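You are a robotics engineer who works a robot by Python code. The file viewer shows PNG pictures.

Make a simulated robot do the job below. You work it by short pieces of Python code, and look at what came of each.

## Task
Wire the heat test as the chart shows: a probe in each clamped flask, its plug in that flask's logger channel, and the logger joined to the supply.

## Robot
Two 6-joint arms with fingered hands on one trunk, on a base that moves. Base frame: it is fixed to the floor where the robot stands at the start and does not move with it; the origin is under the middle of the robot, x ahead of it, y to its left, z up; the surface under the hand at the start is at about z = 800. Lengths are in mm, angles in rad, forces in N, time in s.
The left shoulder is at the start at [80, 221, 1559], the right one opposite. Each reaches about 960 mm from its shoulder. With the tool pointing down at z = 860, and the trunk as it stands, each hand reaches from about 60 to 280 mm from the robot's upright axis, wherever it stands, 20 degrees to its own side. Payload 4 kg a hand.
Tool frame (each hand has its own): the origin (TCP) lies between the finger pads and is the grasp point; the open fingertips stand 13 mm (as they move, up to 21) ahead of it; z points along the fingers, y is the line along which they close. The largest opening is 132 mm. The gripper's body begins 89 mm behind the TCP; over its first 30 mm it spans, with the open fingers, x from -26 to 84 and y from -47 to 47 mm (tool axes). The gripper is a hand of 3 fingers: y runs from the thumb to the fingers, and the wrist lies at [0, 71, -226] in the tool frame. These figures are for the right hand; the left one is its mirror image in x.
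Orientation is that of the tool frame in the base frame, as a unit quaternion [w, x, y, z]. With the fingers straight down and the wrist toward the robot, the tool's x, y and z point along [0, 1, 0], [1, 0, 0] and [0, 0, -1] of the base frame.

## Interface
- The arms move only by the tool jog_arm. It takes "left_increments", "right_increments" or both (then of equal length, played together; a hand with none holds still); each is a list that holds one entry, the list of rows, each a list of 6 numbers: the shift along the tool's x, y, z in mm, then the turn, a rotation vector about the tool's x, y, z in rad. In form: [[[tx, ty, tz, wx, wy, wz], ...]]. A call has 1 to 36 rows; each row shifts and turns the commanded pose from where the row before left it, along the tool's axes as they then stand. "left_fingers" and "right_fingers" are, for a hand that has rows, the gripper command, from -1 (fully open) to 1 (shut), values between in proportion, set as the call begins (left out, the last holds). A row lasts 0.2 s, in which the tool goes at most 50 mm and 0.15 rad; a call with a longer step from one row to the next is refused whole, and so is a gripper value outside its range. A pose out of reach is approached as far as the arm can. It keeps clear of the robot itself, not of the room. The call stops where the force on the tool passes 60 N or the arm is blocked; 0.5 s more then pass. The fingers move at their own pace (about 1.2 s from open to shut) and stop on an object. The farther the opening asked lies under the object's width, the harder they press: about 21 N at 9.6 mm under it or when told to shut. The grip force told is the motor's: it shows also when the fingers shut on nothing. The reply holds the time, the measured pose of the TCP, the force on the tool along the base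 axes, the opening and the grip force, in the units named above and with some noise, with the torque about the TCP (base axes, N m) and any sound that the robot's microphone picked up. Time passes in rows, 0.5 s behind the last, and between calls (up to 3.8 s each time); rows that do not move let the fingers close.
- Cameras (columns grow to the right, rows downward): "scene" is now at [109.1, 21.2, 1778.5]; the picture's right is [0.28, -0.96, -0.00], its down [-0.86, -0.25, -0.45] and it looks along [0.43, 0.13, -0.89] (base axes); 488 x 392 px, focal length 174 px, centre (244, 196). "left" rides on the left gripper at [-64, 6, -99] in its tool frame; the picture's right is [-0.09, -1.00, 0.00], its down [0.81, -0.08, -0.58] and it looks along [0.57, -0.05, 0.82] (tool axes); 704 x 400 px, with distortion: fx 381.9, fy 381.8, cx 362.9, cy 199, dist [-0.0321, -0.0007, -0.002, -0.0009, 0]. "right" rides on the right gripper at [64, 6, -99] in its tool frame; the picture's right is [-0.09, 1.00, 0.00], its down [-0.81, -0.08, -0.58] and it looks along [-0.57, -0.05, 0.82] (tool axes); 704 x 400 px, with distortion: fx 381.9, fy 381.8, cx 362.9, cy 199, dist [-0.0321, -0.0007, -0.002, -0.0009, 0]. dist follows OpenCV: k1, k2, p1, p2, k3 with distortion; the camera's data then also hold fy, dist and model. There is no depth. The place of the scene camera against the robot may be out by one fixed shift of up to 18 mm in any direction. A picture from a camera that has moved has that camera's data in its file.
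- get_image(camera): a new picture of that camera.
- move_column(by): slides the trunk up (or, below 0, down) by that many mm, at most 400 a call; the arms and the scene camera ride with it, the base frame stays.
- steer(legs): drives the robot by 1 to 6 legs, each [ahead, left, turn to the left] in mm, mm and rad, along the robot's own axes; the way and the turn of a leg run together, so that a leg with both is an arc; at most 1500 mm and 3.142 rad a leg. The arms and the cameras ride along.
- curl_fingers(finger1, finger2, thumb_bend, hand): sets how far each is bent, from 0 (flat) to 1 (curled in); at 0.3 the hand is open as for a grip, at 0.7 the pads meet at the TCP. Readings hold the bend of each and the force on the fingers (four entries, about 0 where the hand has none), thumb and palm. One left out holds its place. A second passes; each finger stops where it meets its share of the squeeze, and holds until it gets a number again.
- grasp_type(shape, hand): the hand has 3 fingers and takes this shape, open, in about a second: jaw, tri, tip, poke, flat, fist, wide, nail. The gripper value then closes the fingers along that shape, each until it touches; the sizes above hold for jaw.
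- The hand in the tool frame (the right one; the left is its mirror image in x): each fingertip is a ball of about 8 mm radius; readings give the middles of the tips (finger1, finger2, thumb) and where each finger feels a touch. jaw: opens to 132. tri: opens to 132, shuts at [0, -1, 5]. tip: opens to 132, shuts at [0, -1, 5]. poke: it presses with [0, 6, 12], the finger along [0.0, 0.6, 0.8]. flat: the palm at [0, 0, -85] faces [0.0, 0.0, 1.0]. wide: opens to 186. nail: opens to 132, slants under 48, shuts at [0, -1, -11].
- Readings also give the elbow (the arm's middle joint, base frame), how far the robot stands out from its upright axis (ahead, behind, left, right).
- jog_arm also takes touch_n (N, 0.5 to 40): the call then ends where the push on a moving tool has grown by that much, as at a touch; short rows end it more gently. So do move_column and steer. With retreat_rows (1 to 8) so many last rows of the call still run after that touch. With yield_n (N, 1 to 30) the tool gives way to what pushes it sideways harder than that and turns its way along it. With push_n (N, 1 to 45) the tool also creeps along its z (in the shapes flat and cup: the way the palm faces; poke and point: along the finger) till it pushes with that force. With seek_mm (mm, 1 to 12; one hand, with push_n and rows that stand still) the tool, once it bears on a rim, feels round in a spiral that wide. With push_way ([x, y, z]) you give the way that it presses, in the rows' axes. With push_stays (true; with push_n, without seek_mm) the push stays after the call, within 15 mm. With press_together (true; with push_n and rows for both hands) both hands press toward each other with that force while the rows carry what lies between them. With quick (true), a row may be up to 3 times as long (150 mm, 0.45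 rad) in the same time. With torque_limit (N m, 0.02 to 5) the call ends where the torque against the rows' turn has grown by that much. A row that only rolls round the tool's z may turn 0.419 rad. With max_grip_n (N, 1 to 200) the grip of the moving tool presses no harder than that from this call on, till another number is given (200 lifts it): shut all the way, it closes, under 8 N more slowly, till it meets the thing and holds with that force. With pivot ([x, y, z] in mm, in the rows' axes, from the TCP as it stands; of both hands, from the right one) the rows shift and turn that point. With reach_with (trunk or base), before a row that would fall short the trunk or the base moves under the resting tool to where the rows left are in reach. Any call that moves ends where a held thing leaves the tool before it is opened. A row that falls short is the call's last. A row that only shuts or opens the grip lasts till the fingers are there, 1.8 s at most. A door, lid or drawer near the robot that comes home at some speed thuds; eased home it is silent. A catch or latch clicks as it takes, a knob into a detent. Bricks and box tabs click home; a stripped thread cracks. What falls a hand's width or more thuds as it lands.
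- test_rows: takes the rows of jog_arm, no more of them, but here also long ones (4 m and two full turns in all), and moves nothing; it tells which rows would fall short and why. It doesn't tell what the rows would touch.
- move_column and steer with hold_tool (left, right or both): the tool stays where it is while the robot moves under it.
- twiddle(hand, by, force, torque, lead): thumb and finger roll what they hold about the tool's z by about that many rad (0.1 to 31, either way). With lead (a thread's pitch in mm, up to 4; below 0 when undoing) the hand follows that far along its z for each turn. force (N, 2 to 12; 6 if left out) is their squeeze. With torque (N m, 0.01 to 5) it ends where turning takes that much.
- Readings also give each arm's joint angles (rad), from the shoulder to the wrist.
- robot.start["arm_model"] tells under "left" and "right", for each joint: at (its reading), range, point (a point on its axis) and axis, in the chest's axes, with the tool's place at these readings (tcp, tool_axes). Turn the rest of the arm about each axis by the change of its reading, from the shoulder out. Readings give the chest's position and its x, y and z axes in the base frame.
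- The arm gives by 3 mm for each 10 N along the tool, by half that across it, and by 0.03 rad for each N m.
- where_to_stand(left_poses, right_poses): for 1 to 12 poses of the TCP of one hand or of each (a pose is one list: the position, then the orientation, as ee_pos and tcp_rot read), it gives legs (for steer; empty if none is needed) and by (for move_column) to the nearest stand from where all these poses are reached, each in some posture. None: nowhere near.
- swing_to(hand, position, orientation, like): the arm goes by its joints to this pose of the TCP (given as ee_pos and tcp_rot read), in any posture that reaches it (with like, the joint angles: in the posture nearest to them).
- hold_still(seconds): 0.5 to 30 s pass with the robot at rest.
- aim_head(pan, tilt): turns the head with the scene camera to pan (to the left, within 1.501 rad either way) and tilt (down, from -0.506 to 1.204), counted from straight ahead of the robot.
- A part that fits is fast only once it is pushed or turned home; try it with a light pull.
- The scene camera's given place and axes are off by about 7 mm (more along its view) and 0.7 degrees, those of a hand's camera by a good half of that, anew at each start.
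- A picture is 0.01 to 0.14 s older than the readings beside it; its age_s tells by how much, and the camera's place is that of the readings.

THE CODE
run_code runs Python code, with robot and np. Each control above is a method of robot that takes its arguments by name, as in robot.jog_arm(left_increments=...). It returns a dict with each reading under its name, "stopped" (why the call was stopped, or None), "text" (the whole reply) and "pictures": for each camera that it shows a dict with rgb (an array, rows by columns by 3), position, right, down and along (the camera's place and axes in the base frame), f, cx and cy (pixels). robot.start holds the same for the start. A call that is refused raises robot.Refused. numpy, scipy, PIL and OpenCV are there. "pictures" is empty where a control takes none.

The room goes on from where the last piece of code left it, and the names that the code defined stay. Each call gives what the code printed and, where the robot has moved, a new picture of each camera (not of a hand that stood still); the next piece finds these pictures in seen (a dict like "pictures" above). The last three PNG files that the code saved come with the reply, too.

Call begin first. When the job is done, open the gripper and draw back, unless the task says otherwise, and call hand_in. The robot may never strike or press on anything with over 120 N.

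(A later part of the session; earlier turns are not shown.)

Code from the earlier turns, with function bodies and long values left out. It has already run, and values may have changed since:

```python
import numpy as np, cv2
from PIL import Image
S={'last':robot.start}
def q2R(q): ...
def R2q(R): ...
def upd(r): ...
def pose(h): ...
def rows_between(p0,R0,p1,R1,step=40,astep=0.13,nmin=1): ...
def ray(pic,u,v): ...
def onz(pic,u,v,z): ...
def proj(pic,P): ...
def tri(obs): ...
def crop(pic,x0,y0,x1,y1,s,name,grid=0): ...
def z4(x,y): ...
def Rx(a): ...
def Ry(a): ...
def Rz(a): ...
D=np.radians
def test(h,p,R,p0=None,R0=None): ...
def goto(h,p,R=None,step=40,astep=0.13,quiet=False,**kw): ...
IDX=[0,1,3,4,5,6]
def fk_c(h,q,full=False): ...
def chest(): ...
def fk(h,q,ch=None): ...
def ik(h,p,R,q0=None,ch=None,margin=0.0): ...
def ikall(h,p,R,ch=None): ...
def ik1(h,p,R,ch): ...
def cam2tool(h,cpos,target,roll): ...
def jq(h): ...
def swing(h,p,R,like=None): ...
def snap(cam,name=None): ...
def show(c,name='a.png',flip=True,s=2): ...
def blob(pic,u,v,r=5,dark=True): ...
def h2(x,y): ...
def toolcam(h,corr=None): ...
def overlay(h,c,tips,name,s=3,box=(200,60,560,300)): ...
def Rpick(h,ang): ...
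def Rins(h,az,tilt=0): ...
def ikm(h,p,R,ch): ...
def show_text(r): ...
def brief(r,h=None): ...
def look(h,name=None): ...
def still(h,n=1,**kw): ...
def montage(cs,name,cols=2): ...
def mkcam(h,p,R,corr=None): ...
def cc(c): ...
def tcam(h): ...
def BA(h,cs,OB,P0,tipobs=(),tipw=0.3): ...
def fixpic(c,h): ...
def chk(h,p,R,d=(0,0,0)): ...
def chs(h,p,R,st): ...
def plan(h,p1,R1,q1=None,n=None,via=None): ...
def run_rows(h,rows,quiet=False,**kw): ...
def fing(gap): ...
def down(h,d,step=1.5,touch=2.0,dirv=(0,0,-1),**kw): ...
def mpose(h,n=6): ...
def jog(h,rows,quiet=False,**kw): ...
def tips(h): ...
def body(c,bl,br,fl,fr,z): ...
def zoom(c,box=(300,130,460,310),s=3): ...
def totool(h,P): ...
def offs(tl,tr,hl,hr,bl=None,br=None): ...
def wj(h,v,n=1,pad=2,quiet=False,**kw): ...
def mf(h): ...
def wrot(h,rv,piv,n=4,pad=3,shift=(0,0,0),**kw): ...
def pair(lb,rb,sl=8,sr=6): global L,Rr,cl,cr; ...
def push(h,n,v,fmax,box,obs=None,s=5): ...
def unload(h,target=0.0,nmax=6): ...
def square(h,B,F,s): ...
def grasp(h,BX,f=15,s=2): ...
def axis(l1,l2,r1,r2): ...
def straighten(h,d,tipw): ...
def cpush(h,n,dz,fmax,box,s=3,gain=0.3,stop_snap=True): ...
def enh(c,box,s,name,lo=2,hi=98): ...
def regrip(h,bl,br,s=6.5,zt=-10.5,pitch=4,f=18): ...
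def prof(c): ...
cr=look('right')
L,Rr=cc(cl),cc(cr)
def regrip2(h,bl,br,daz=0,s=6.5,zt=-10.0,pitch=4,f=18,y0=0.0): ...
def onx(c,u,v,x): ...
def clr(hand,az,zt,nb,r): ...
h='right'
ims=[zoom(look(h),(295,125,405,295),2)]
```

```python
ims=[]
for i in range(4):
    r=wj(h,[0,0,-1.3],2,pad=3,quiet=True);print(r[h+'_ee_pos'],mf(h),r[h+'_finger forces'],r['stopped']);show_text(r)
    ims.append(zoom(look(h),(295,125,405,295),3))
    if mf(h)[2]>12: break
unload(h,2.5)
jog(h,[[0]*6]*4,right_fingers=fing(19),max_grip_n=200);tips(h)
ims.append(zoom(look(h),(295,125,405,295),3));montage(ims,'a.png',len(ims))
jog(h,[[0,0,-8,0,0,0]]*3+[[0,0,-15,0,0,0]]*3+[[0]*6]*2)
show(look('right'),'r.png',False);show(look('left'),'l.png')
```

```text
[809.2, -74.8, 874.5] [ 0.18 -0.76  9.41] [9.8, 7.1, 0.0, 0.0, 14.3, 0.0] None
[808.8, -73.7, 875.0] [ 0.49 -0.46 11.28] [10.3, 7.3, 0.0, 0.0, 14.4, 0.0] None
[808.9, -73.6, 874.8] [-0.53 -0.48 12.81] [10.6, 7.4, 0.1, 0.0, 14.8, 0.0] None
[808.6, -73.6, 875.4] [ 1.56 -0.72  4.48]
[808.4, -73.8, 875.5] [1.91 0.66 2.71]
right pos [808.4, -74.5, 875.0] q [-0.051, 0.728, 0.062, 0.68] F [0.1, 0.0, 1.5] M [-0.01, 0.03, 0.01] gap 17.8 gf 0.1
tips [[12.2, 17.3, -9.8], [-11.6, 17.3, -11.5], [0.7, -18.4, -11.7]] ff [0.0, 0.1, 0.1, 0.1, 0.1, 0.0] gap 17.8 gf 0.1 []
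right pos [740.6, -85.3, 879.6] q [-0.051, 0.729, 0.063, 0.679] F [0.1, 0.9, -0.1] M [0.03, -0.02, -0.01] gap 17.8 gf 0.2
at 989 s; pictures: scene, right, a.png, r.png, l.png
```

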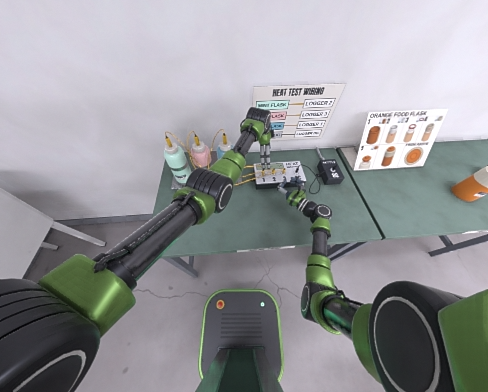

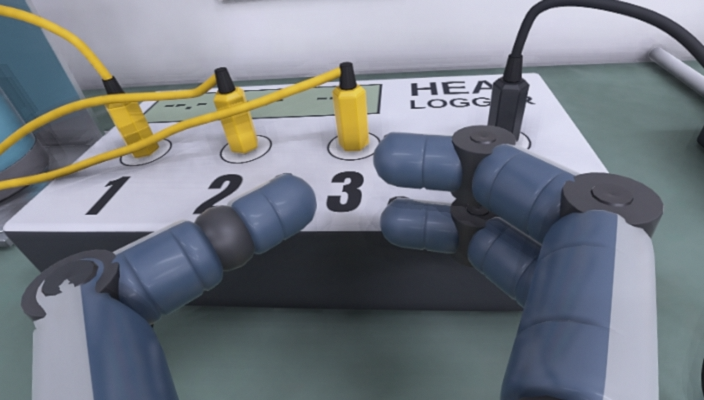

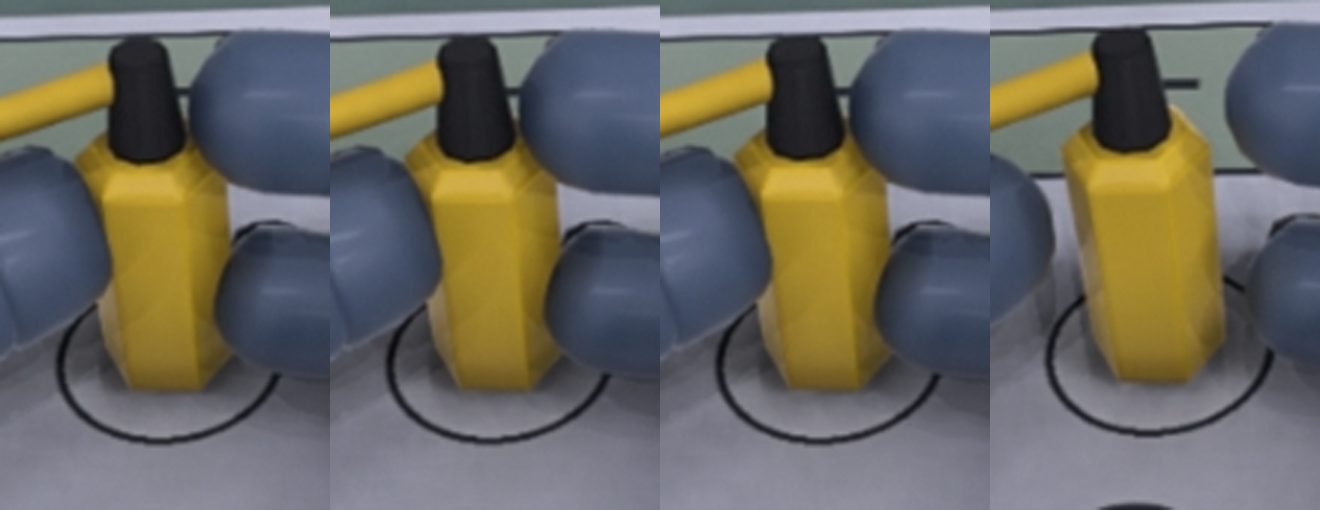

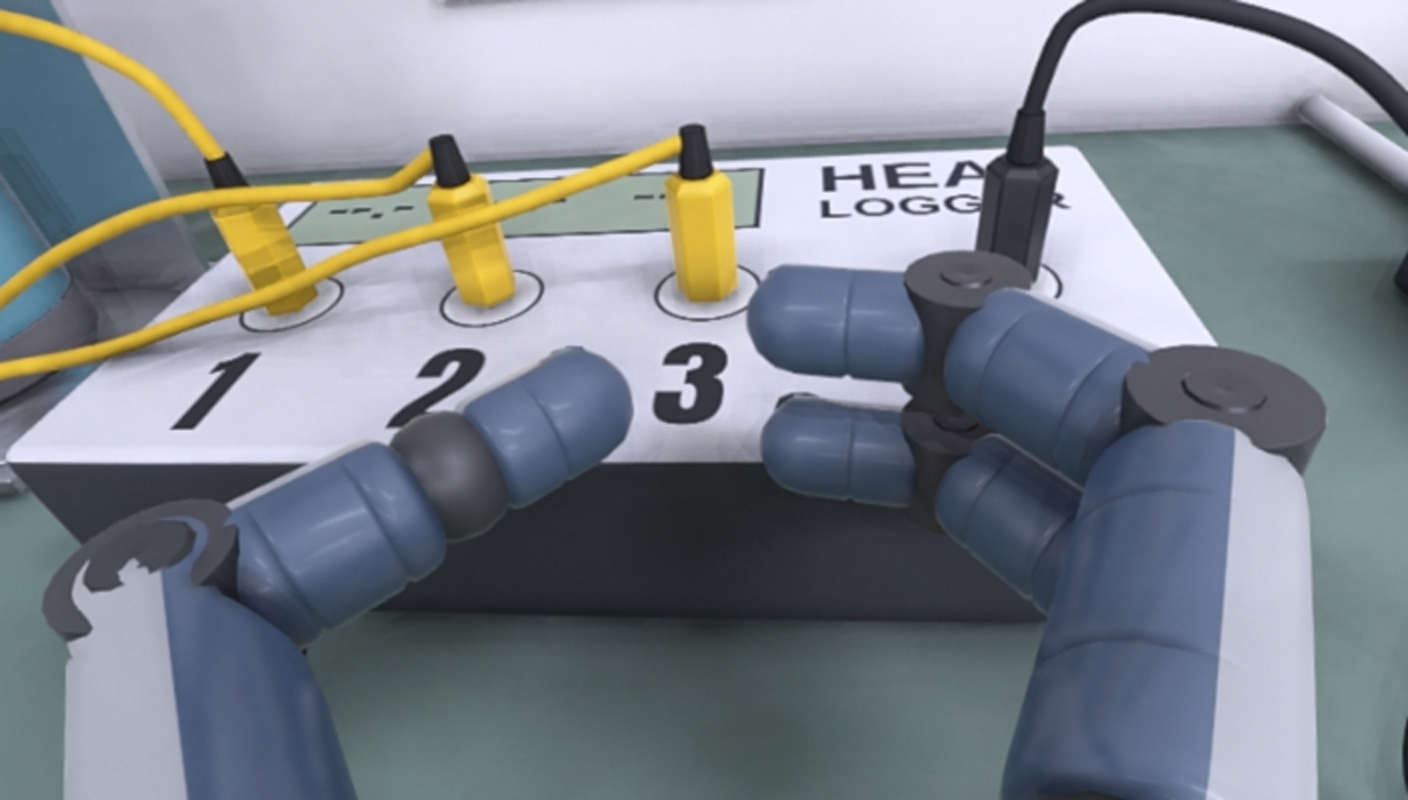

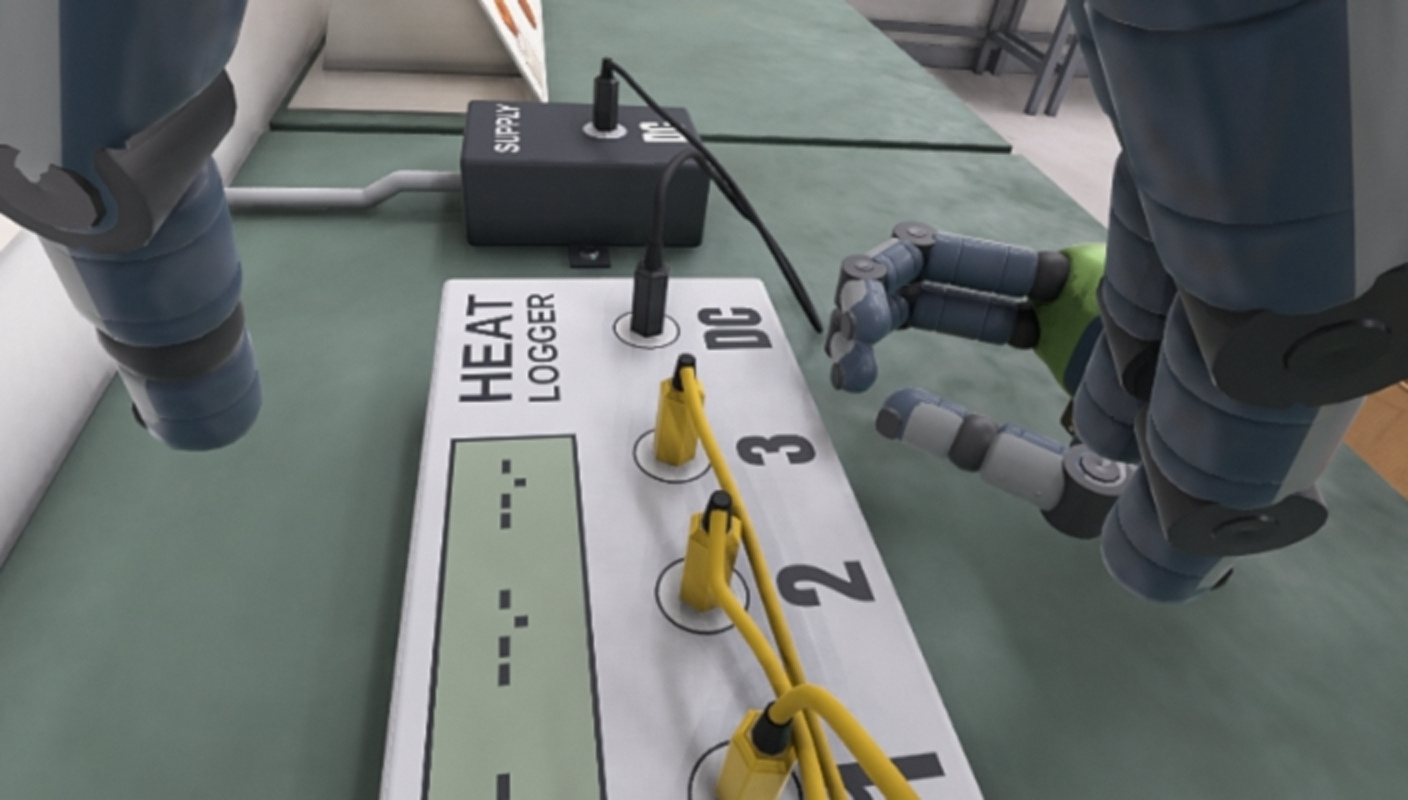

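```python
pL,RL=pose('left');goto('left',pL+[-10,0,90],step=25,quiet=True);goto('left',[640,130,1130],step=30)
wj('right',[-130,-10,60],5,pad=0,quiet=True)
print(jq('right'))
for cam in ([600,-70,880],[600,-130,880],[600,-10,880]):
  for roll in (165,180,195):
    pr,Rr2=cam2tool('right',cam,[798,-45,868],D(roll))
    out=[]
    for s6 in (-2.9,2.9):
        q,e=ik('right',pr,Rr2,np.array([0,-0.1,0,1.8,0.0,-0.5,s6]))
        if e<1: out.append(q[IDX].round(2).tolist())
    for s4 in (-1.5,1.5):
        q,e=ik('right',pr,Rr2,np.array([0,-0.1,0,1.8,s4,-0.5,-s4*1.5]))
        if e<1: out.append(q[IDX].round(2).tolist())
    print(cam,roll,pr.round(0),(pr+Rr2@np.array([0,71,-226])).round(0),out[:3])
```

```text
left pos [637.3, 131.0, 1129.6] q [-0.118, -0.639, 0.759, -0.048] F [0.1, 0.3, 0.6] M [-0.01, -0.01, 0.01] gap 131.9 gf 0.1
[ 0.48  -0.272  0.     1.925  1.489 -1.349  0.136]
[600, -70, 880] 165 [717. -57. 869.] [524.  20. 982.] [[-0.24, 0.02, 1.71, -1.16, -1.03, -1.08], [-0.24, 0.02, 1.71, 1.98, 1.03, 2.06], [-0.24, 0.02, 1.71, -1.16, -1.03, -1.08]]
[600, -70, 880] 180 [717. -56. 869.] [ 529.   -8. 1005.] [[-0.16, 0.02, 1.77, -0.87, -1.05, -1.13], [-0.16, 0.02, 1.77, 2.27, 1.04, 2.01], [-0.16, 0.02, 1.77, -0.87, -1.05, -1.13]]
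[600, -70, 880] 195 [717. -55. 869.] [ 534.  -41. 1019.] [[-0.08, 0.03, 1.81, -0.58, -1.07, -1.16], [-0.08, 0.03, 1.81, 2.56, 1.07, 1.98], [-0.08, 0.03, 1.81, -0.58, -1.07, -1.16]]
[600, -130, 880] 165 [709. -85. 870.] [502. -64. 982.] [[-0.02, -0.07, 1.81, -0.82, -0.61, -1.45], [-0.02, -0.07, 1.81, 2.32, 0.61, 1.69], [-0.02, -0.07, 1.81, -0.82, -0.61, -1.45]]
[600, -130, 880] 180 [709. -84. 869.] [ 514.  -90. 1004.] [[0.05, -0.03, 1.83, -0.44, -0.74, -1.62], [0.05, -0.03, 1.83, 2.7, 0.74, 1.52], [0.05, -0.03, 1.83, -0.44, -0.74, -1.62]]
[600, -130, 880] 195 [708. -83. 869.] [ 528. -121. 1018.] [[0.13, 0.02, 1.82, -0.16, -0.9, -1.69], [0.13, 0.02, 1.82, -0.16, -0.9, -1.69]]
[600, -10, 880] 165 [716. -32. 869.] [554.  99. 982.] [[-0.4, 0.16, 1.54, -1.29, -1.45, -0.89], [-0.39, 0.16, 1.54, 1.85, 1.45, 2.25], [-0.4, 0.16, 1.54, -1.29, -1.45, -0.89]]
[600, -10, 880] 180 [716. -31. 869.] [ 550.   70. 1005.] [[-0.34, 0.13, 1.65, -1.07, -1.42, -0.83], [-0.34, 0.13, 1.65, 2.07, 1.42, 2.31], [-0.34, 0.13, 1.65, -1.07, -1.42, -0.83]]
[600, -10, 880] 195 [716. -30. 869.] [ 545.   37. 1019.] [[-0.26, 0.09, 1.73, -0.84, -1.38, -0.78], [-0.26, 0.09, 1.73, 2.3, 1.38, 2.36], [-0.26, 0.09, 1.73, -0.84, -1.38, -0.78]]
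at 994 s; pictures: scene, right, left
```

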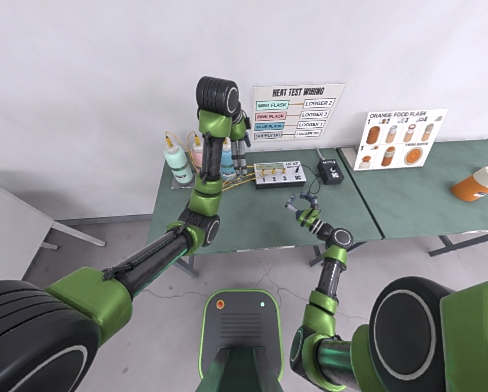

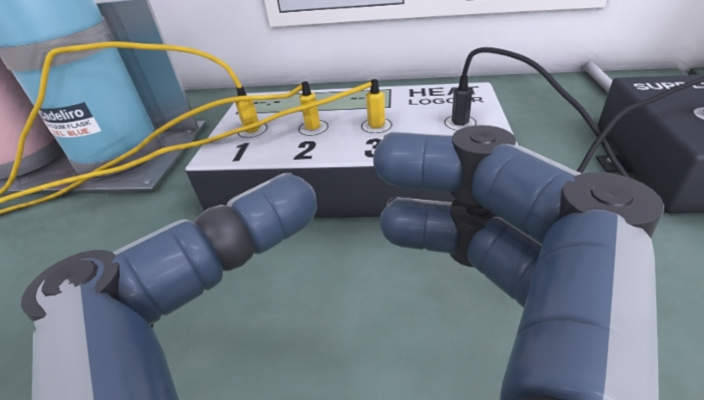

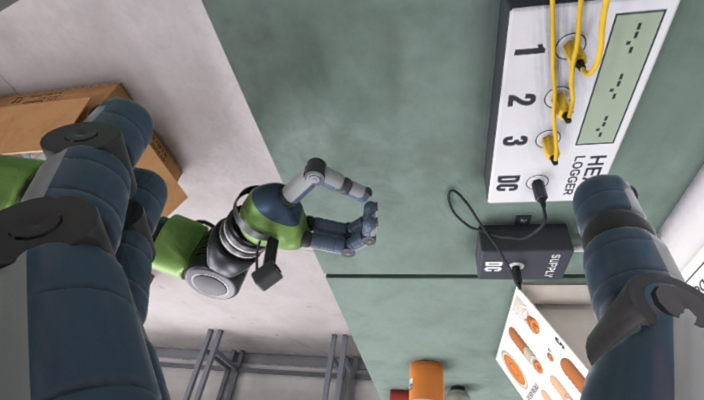

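```python
pr,Rr2=cam2tool('right',[580,-85,878],[800,-55,866],D(182))
rows,path,w=plan('right',pr+[-40,0,90],Rr2,[-0.1,0.0,1.85,-0.7,-1.0,-1.3]);print(pr,len(rows),w)
for p,R,q in path[::5]: print(p.round(0),(p+R@np.array([0,71,-226])).round(0),(p+R@np.array([64,6,-99])).round(0),q.round(2))
assert w<1
run_rows('right',rows,right_fingers=-1)
goto('right',pr+[-20,0,20],step=20,quiet=True)
goto('right',pr,step=8,touch_n=4);still('right',2)
c=look('right','low1');show(c,'a.png');
Image.fromarray(cv2.resize(c['rgb'][150:250,180:540][::-1,::-1],None,fx=4.5,fy=4.5,interpolation=cv2.INTER_CUBIC)).save('b.png')
```

```text
[697.12  -69.358 867.536] 24 0.0022347065829020196
[611. -95. 940.] [ 400. -201.  957.] [ 519. -115. 1011.] [ 0.47 -0.26  0.    1.91  1.49 -1.34  0.14]
[621. -89. 944.] [ 418. -197. 1003.] [ 520.  -78. 1004.] [ 0.43 -0.21  0.    2.01  1.04 -1.42 -0.17]
[630. -84. 947.] [ 437. -180. 1044.] [519. -63. 981.] [ 0.36 -0.17  0.    2.08  0.62 -1.44 -0.55]
[640. -79. 951.] [ 452. -145. 1080.] [523. -70. 962.] [ 0.24 -0.12  0.    2.15  0.19 -1.4  -0.92]
[649. -74. 955.] [ 463.  -88. 1100.] [532. -83. 959.] [ 0.05 -0.1   0.    2.19 -0.29 -1.3  -1.21]
right pos [656.9, -69.4, 956.1] q [0.435, -0.09, 0.896, 0.024] F [0.6, -0.4, -0.2] M [-0.02, -0.04, 0.0] gap 132.0 gf 0.1
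[-0.136 -0.098  0.     2.178 -0.73  -1.229 -1.36 ]
right pos [697.8, -66.5, 869.3] q [0.435, -0.091, 0.895, 0.025] F [0.3, 1.4, 0.6] M [-0.03, -0.01, 0.0] gap 132.0 gf 0.0
at 1003 s; pictures: scene, right, a.png, b.png
```

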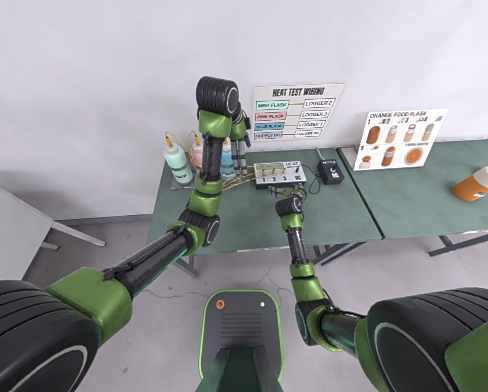

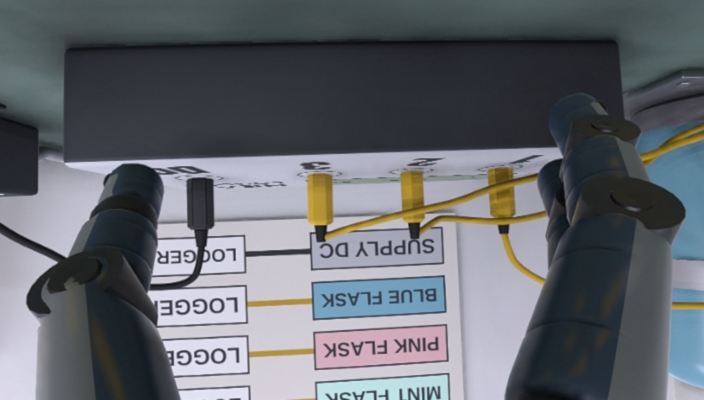

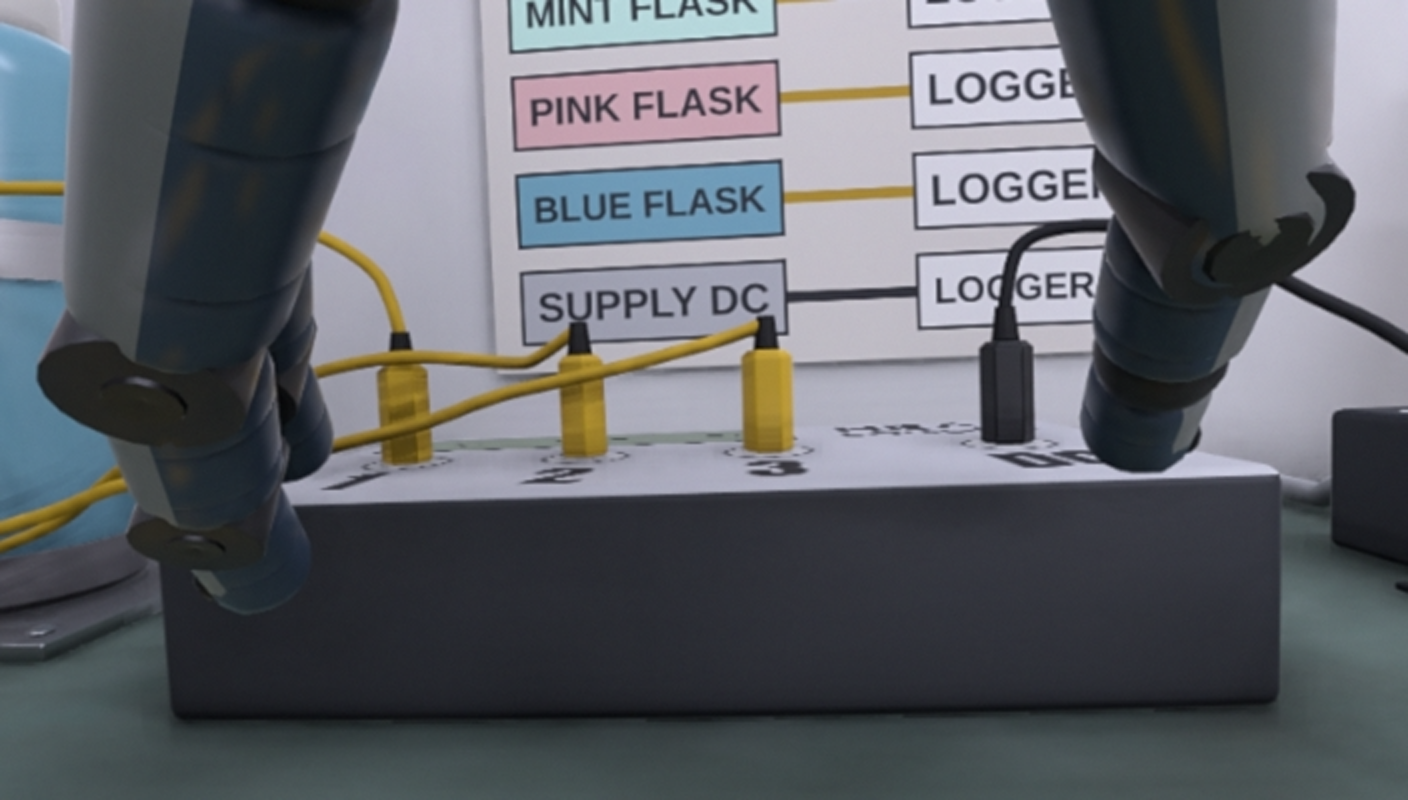

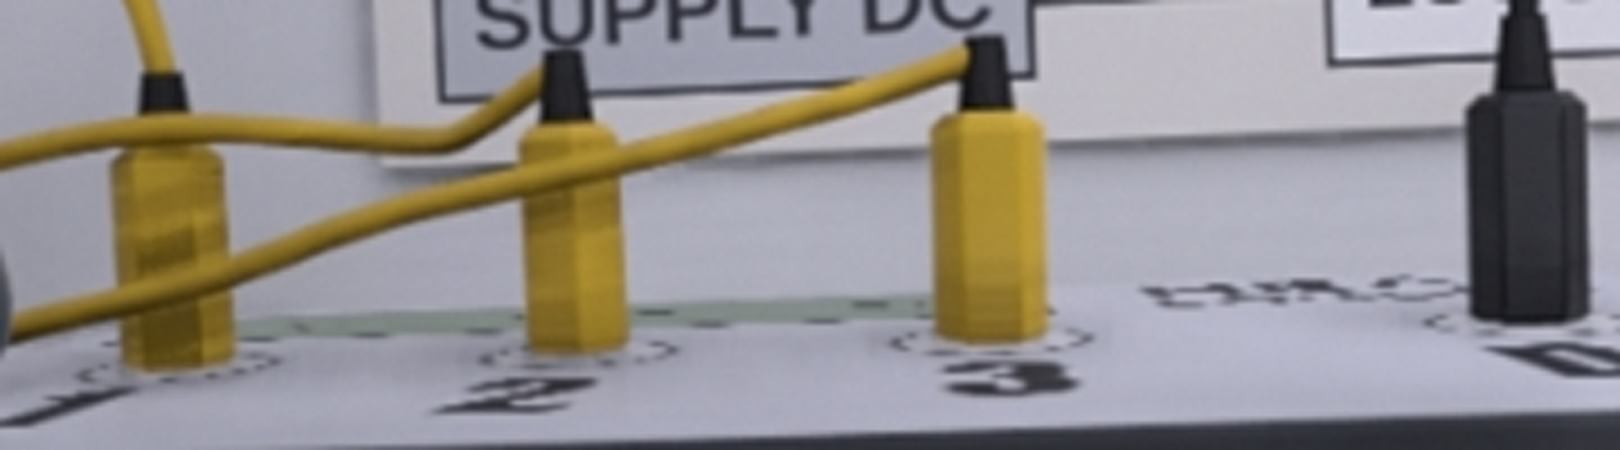

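```python
wrot('right',np.array([-0.136,0.99,0])*D(-3),[64,6,-99],n=3,pad=0,shift=[-3,0,-19],touch_n=4);still('right',3);brief(S['last'],'right')
ims=[look('right','low2_%d'%i) for i in range(6)];print(cc(ims[0])['position'])
av=np.mean([c['rgb'].astype(float) for c in ims],0)
Image.fromarray(cv2.resize(av[140:270,180:540][::-1,::-1].astype(np.uint8),None,fx=4.5,fy=4.5,interpolation=cv2.INTER_CUBIC)).save('b.png')
```

```text
right pos [694.3, -67.7, 855.4] q [0.459, -0.093, 0.883, 0.025] F [0.6, -0.3, -0.3] M [0.01, 0.0, 0.04] gap 132.0 gf 0.1
[574.609 -80.92  862.439]
at 1005 s; pictures: scene, right, b.png
```

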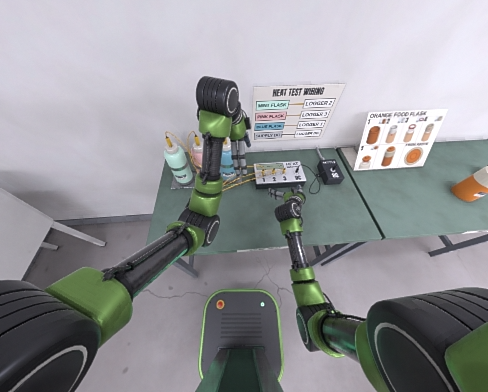

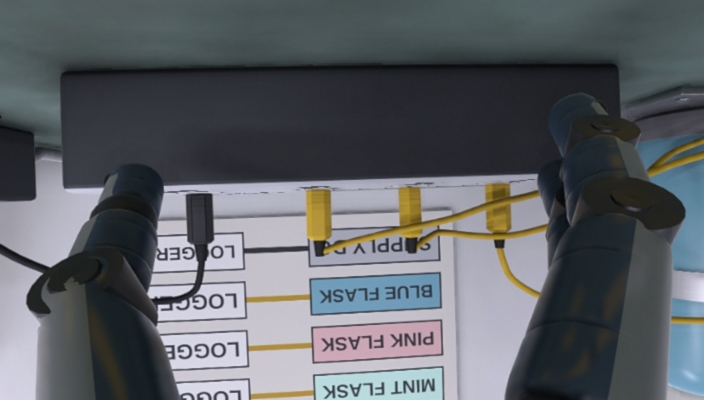

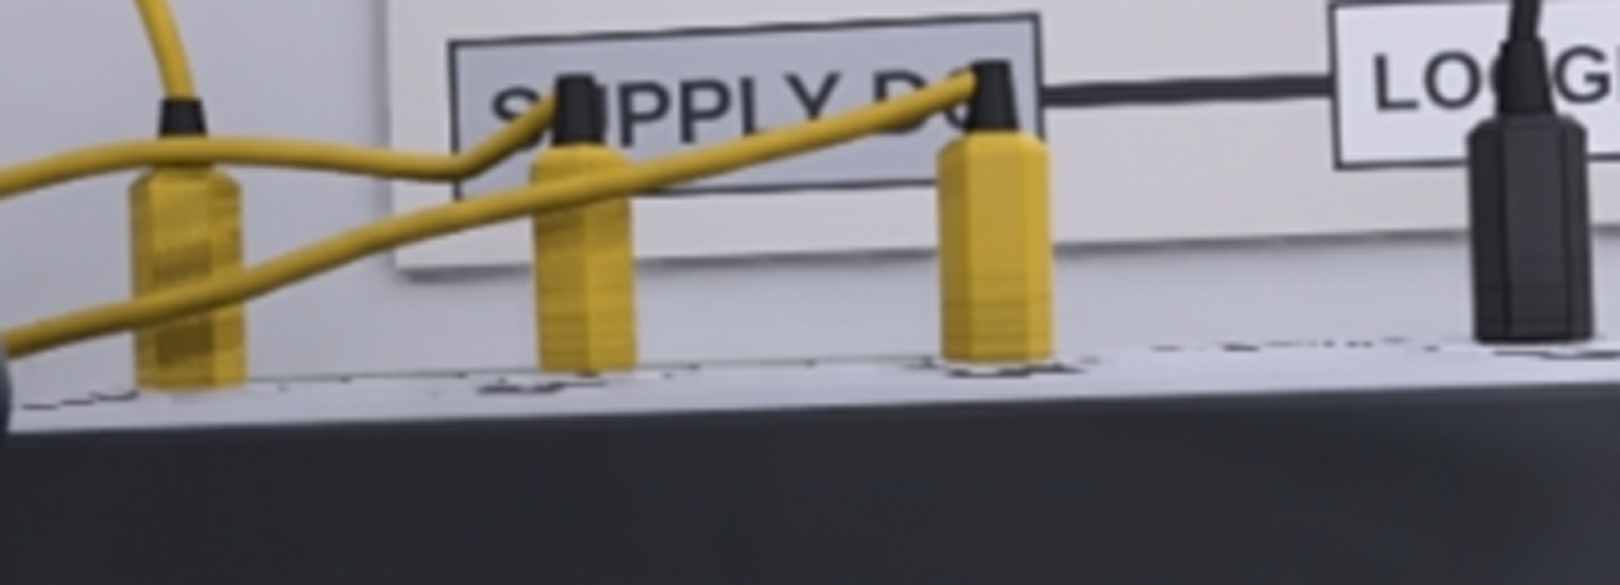

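```python
h='right'
wj(h,[-50,0,100],5,pad=0,quiet=True)
R=Rins('right',D(5));PT=np.array([-20.3,14,-13.5])
pt=np.array([797.5,-20.3,895])-R@PT
rows,path,w=plan(h,[660,pt[1]-8,950],R,[0.3,-0.2,1.85,1.5,-1.2,0.1]);print(pt,len(rows),w);assert w<1
run_rows(h,rows,right_fingers=0.97,max_grip_n=5)
goto(h,pt+R@np.array([0,0,-32])+[0,0,10],step=15)
pl,Rl=cam2tool('left',[835,135,1045],[797,-20,895],D(172));q,e=ik('left',pl,Rl,jq('left'));print(pl,q,e,pl+Rl@np.array([0,75,5]))
show(look(h),'r.png',False)
```

```text
[809.728  -5.177 915.3  ] 25 0.00222048749133722
right pos [659.0, -14.1, 949.1] q [-0.032, 0.706, 0.029, 0.707] F [-0.3, 0.5, -0.5] M [0.0, 0.0, 0.01] gap 0.0 gf 5.0
[ 0.113 -0.243  0.     1.878  1.527 -0.904  0.077]
right pos [778.8, -8.1, 926.0] q [-0.032, 0.706, 0.03, 0.707] F [0.2, 0.1, -0.4] M [0.01, -0.02, -0.02] gap 0.0 gf 4.5
[816.501  53.708 961.327] [-0.391  0.991  0.     0.751  0.073 -1.102 -2.912] 0.006021492246433178 [743.192  70.27  962.549]
at 1015 s; pictures: scene, right, r.png
```

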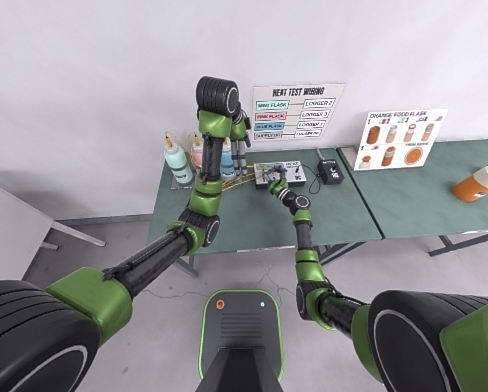

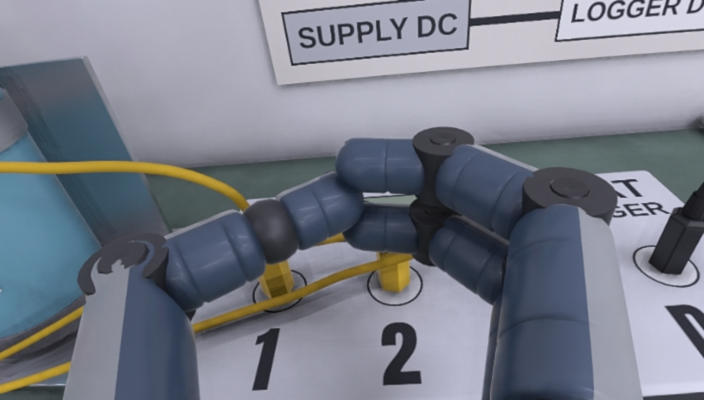

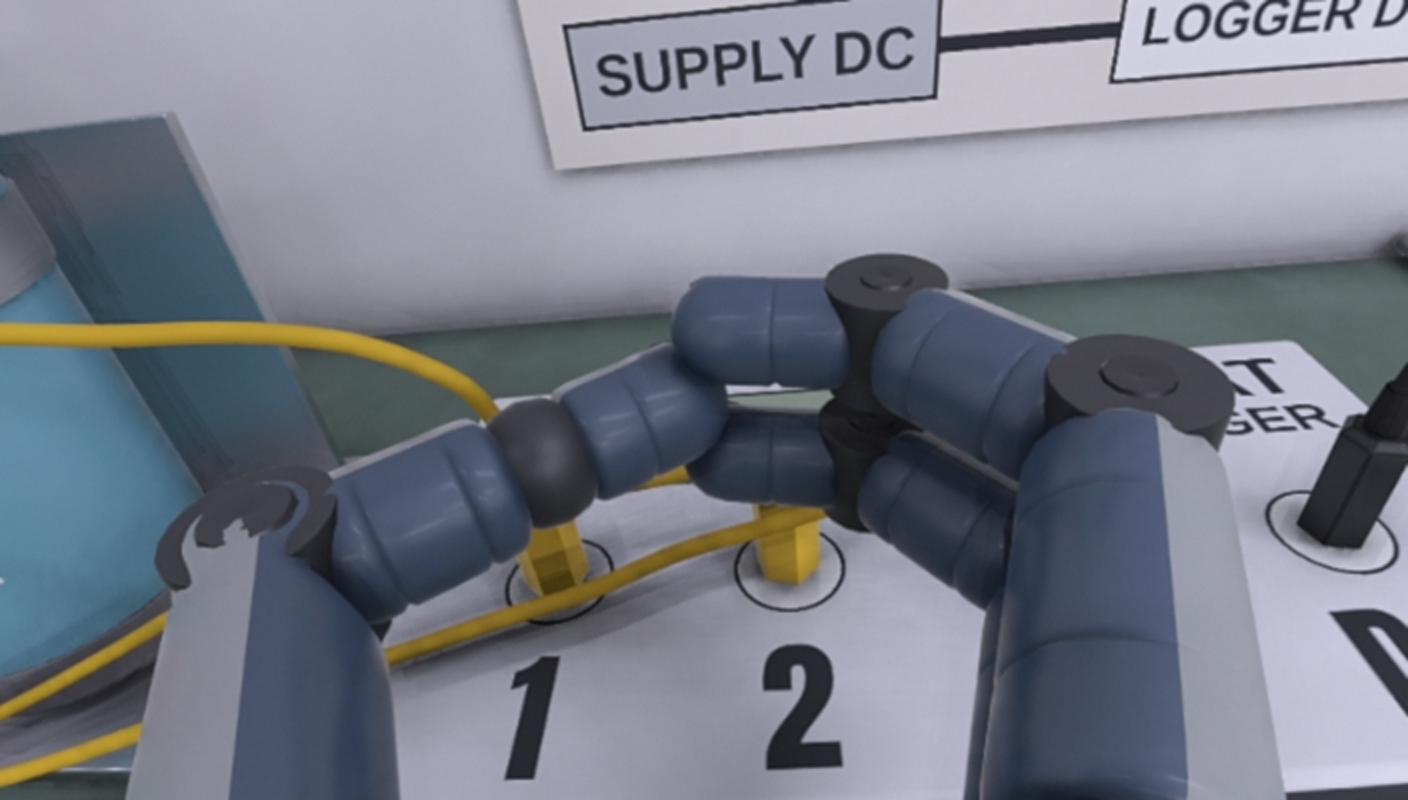

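```python
pl,Rl=cam2tool('left',[830,140,1060],[797,-20,895],D(172));q,e=ik('left',pl,Rl,jq('left'));print(pl,q,e,pl+Rl@np.array([0,75,5]))
assert e<1
goto('left',[pl[0]-60,pl[1]-10,1100],Rl,step=25,quiet=True);goto('left',pl+[0,0,60],step=25,quiet=True);goto('left',pl,step=15,touch_n=4);still('left',2)
pair((280,130,440,290),(340,190,460,320),5,6)
print('ring',onz(Rr,394.5,285.3,855.9),pose('right')[0])
```

```text
[815.141  61.076 973.386] [-0.396  0.978  0.     0.816  0.012 -1.16  -2.871] 0.005994992729675877 [741.261  74.871 974.558]
left pos [814.6, 62.4, 974.4] q [-0.09, -0.635, 0.767, -0.023] F [1.3, -0.4, 0.0] M [-0.03, 0.01, 0.0] gap 131.9 gf 0.2
ring [795.2   -18.408 855.9  ] [777.1  -8.5 925.3]
at 1024 s; pictures: scene, left, l.png, r.png
```

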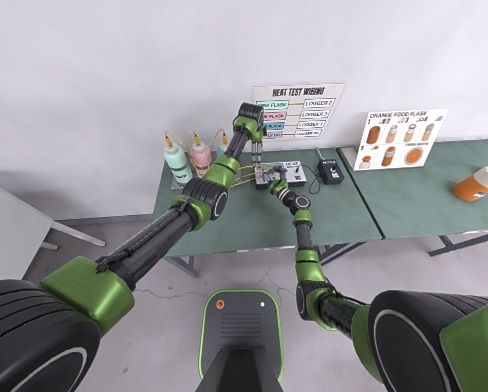

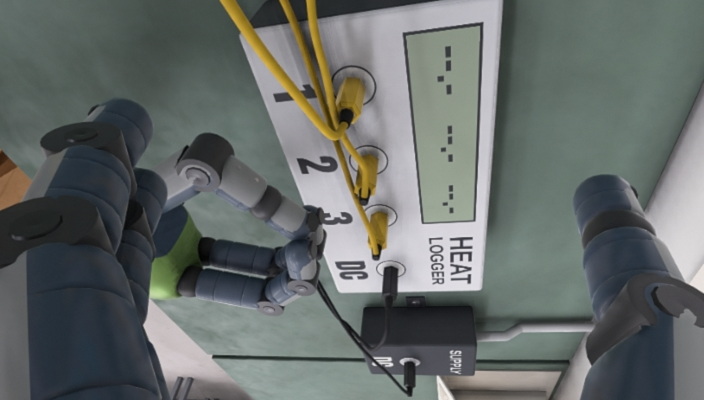

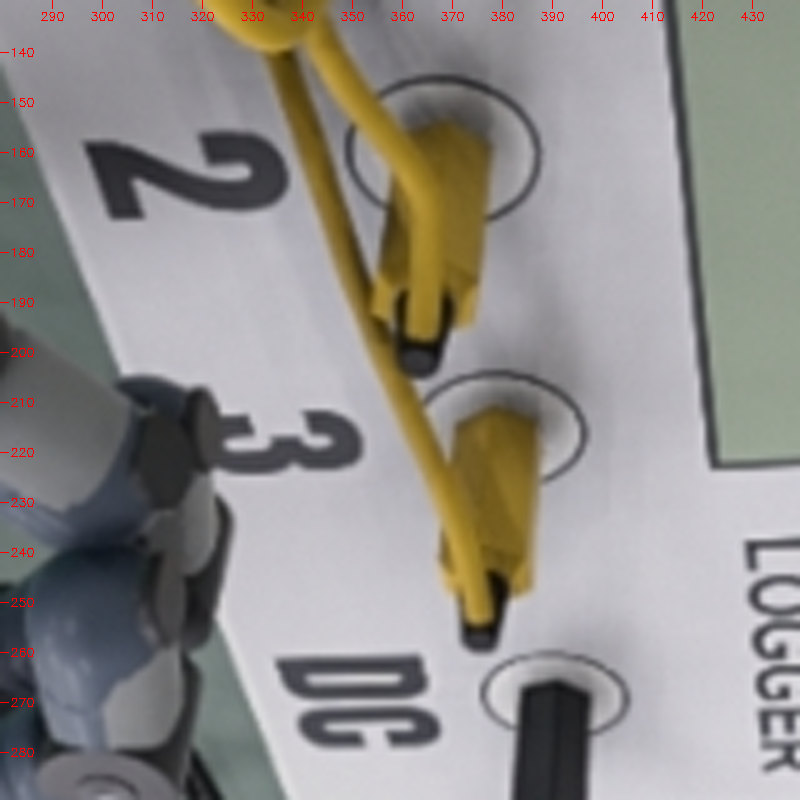

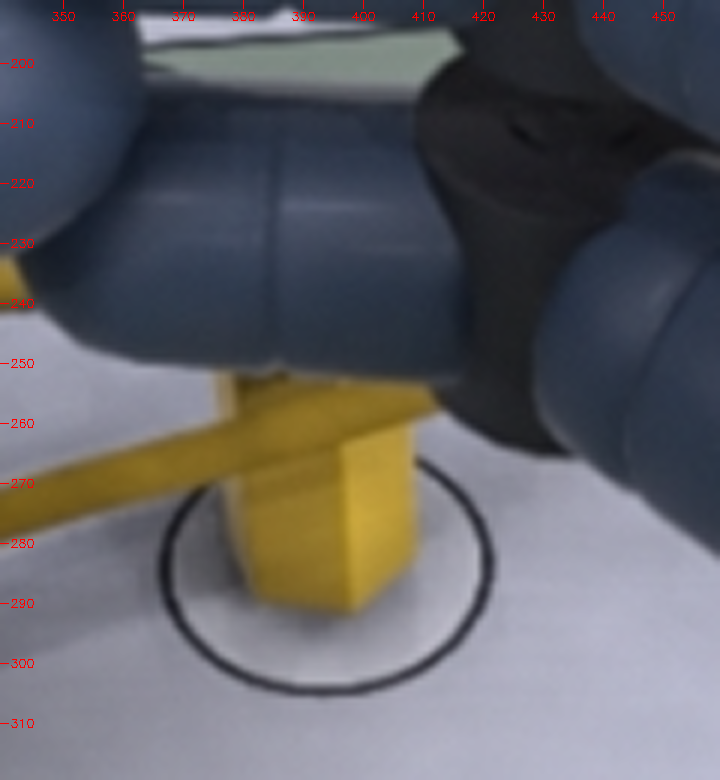

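```python
tips(h);f2=np.array(S['last']['right_fingertips'][1],float)
PT=f2+np.array([-8.3,4.5,-1.8]);p,R=cr['p'],cr['R'];cur=p+R@PT;print(cur)
wj(h,[795.2-cur[0],-18.4-cur[1],0],4,pad=2,quiet=True)
ims=[zoom(look('left'),(310,140,420,270),5)]
r=down(h,14,step=0.7,touch=2.5);still(h,3);tips(h);print(mf(h))
ims.append(zoom(look('left'),(310,140,420,270),5));montage(ims,'a.png',2)
```

```text
tips [[12.0, 6.0, -11.1], [-13.0, 5.3, -11.0], [0.0, -3.9, -13.0]] ff [0.1, 0.1, 0.0, 0.0, 0.0, 0.0] gap 0.0 gf 5.0 []
[765.745 -18.285 904.948]
right pos [808.0, -7.8, 913.5] q [-0.032, 0.706, 0.03, 0.707] F [-0.4, -0.8, 2.4] M [-0.06, 0.01, -0.04] gap 0.0 gf 4.6
STOPPED stopped in row 20 (right hand): the force on the tool changed by as much as was asked; the commanded pose now lies on the row's line, as far along as the tool got
stopped in row 20 (right hand): the force on the tool changed by as much as was asked; the commanded pose now lies on the row's line, as far along as the tool got
tips [[12.0, 6.0, -11.1], [-13.0, 5.3, -11.0], [0.0, -3.9, -13.0]] ff [0.0, 0.0, 0.0, 0.1, 0.0, 0.1] gap 0.0 gf 5.0 []
[ 0.14 -0.29  1.66]
at 1033 s; pictures: scene, right, a.png
```

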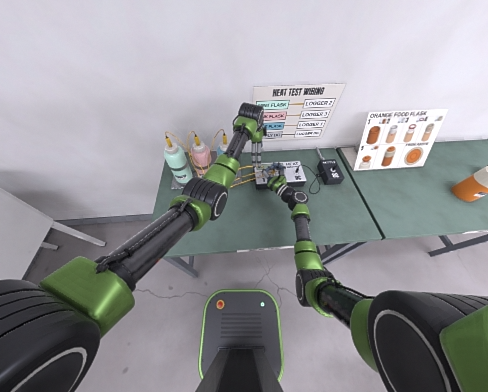

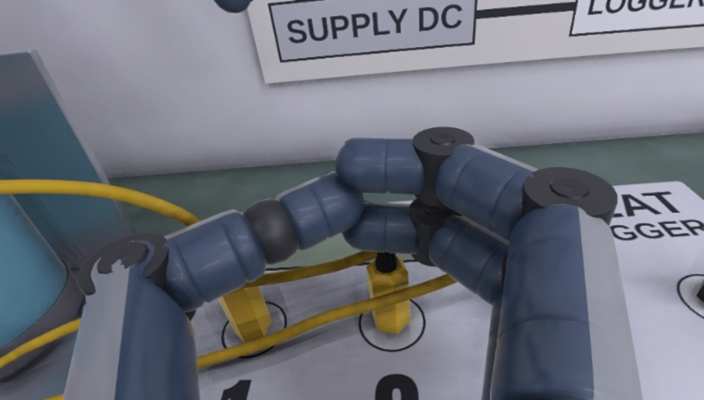

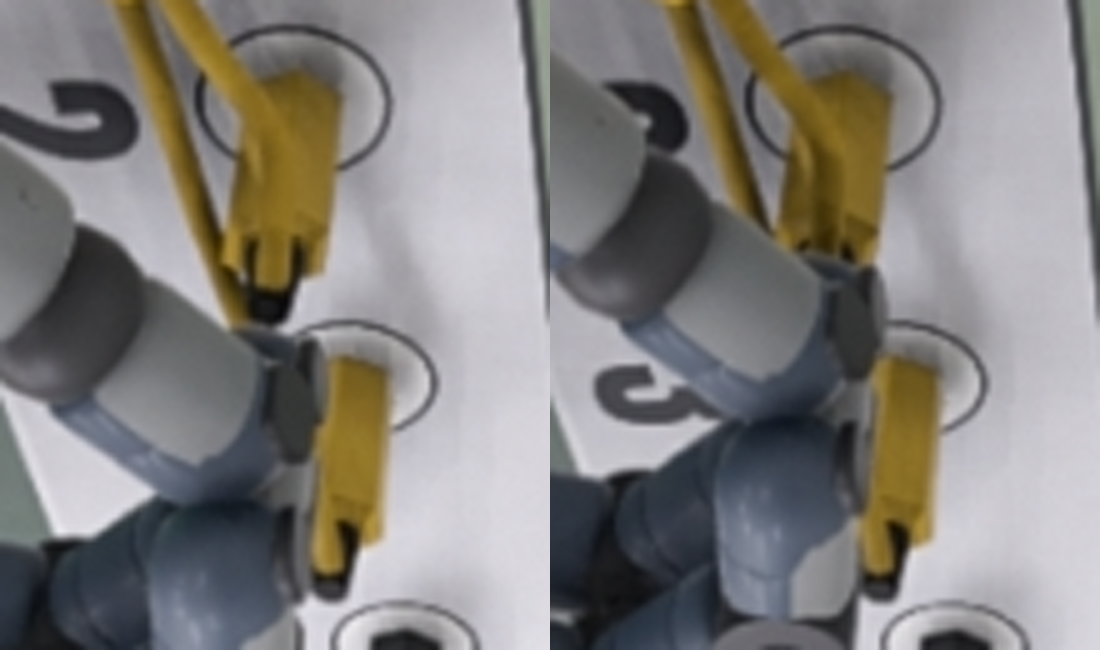

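```python
for i in range(2):
    r=wj(h,[0,0,-1.0],2,pad=3,quiet=True);print(r[h+'_ee_pos'],mf(h),r[h+'_moment']);tips(h)
    if mf(h)[2]>3.5: break
crop(look(h),330,200,450,360,5,'r.png',10);crop(look('left'),310,140,420,270,5,'l.png',10)
```

```text
[807.9, -8.2, 913.2] [ 0.03 -0.1   2.92] [-0.05, 0.02, 0.02]
tips [[12.0, 6.0, -11.1], [-13.0, 5.3, -11.0], [0.0, -3.9, -13.0]] ff [0.1, 0.0, 0.0, 0.0, 0.0, 0.0] gap 0.0 gf 4.8 []
[807.1, -8.2, 912.9] [-0.32 -0.77  4.63] [-0.04, 0.05, -0.02]
tips [[12.0, 6.0, -11.1], [-13.0, 5.3, -11.0], [0.0, -3.9, -13.0]] ff [0.1, 5.3, 0.0, 0.1, 0.0, 0.0] gap 0.0 gf 4.9 ['right_touch: [-, [-13.4, 8.2, -12.5], -]']
at 1038 s; pictures: scene, r.png, l.png
```

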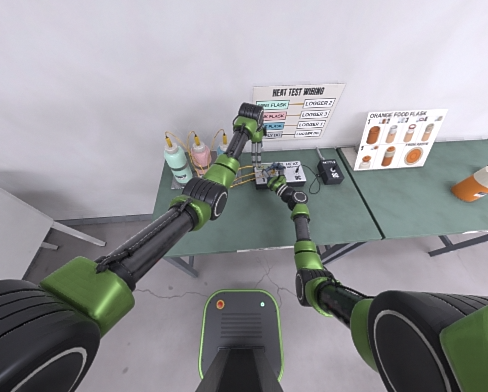

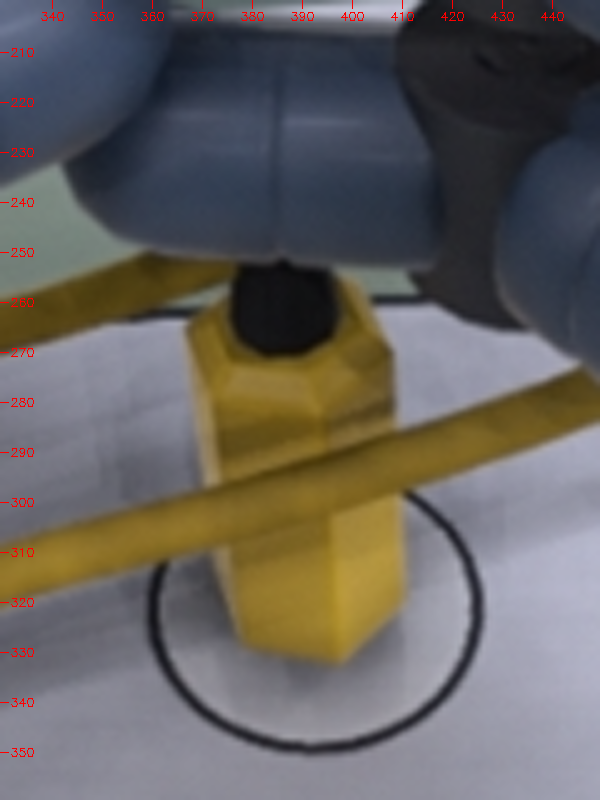

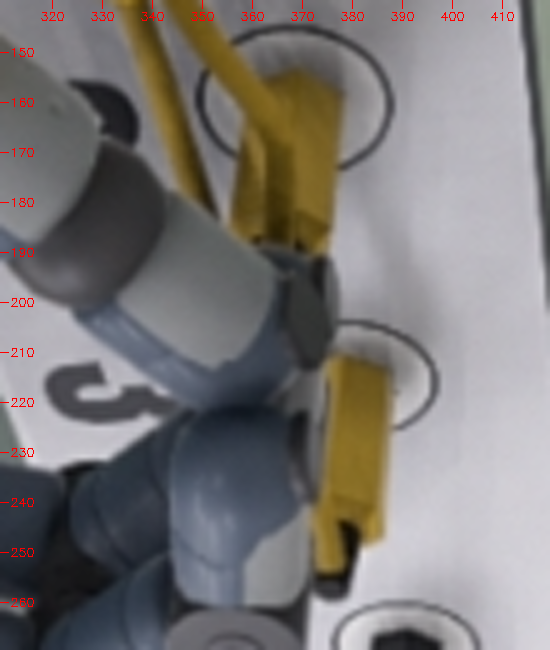

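```python
ims=[zoom(look(h),(340,230,440,360),4)]
for i in range(7):
    f=mf(h);lat=np.clip(np.where(np.abs(f[:2])>0.8,f[:2]*0.3,0),-1,1)
    r=wj(h,[lat[0],lat[1],-1.3],2,pad=3,quiet=True);print(r[h+'_ee_pos'],mf(h),r[h+'_finger forces'],r['stopped']);show_text(r)
    if mf(h)[2]>11.5 or r['stopped']: break
ims.append(zoom(look(h),(340,230,440,360),4))
wj(h,[0,0,18],6,pad=1,quiet=True);ims.append(zoom(look(h),(340,230,440,360),4));montage(ims,'a.png',3)
jog(h,[[0,0,-20,0,0,0]]*5+[[0]*6]);print(mf(h))
pL,RL=pose('left');goto('left',pL+[-10,0,90],step=25,quiet=True);goto('left',[680,60,1110],step=30)
```

```text
[807.2, -8.7, 912.8] [0.4  0.34 4.99] [0.1, 5.7, 0.0, 0.0, 0.0, 0.0] None
[807.2, -7.4, 911.6] [0.25 0.07 7.69] [0.0, 8.7, 0.0, 0.1, 0.0, 0.0] None
[807.2, -7.4, 911.6] [-0.21  0.08  8.27] [0.0, 8.7, 0.0, 0.0, 0.1, 0.0] None
[807.2, -7.0, 911.3] [-1.2  -0.36 11.68] [0.0, 11.9, 0.0, 0.0, 0.0, 0.0] None
right pos [707.2, -16.4, 925.7] q [-0.032, 0.706, 0.03, 0.707] F [-0.5, -0.2, 0.5] M [-0.01, 0.0, -0.02] gap 0.0 gf 5.1
[-1.2  -0.36 11.68]
left pos [679.9, 61.5, 1111.0] q [-0.089, -0.635, 0.767, -0.024] F [-0.5, -0.1, -0.2] M [0.02, 0.02, 0.01] gap 131.9 gf 0.1
at 1052 s; pictures: scene, right, left, a.png
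```

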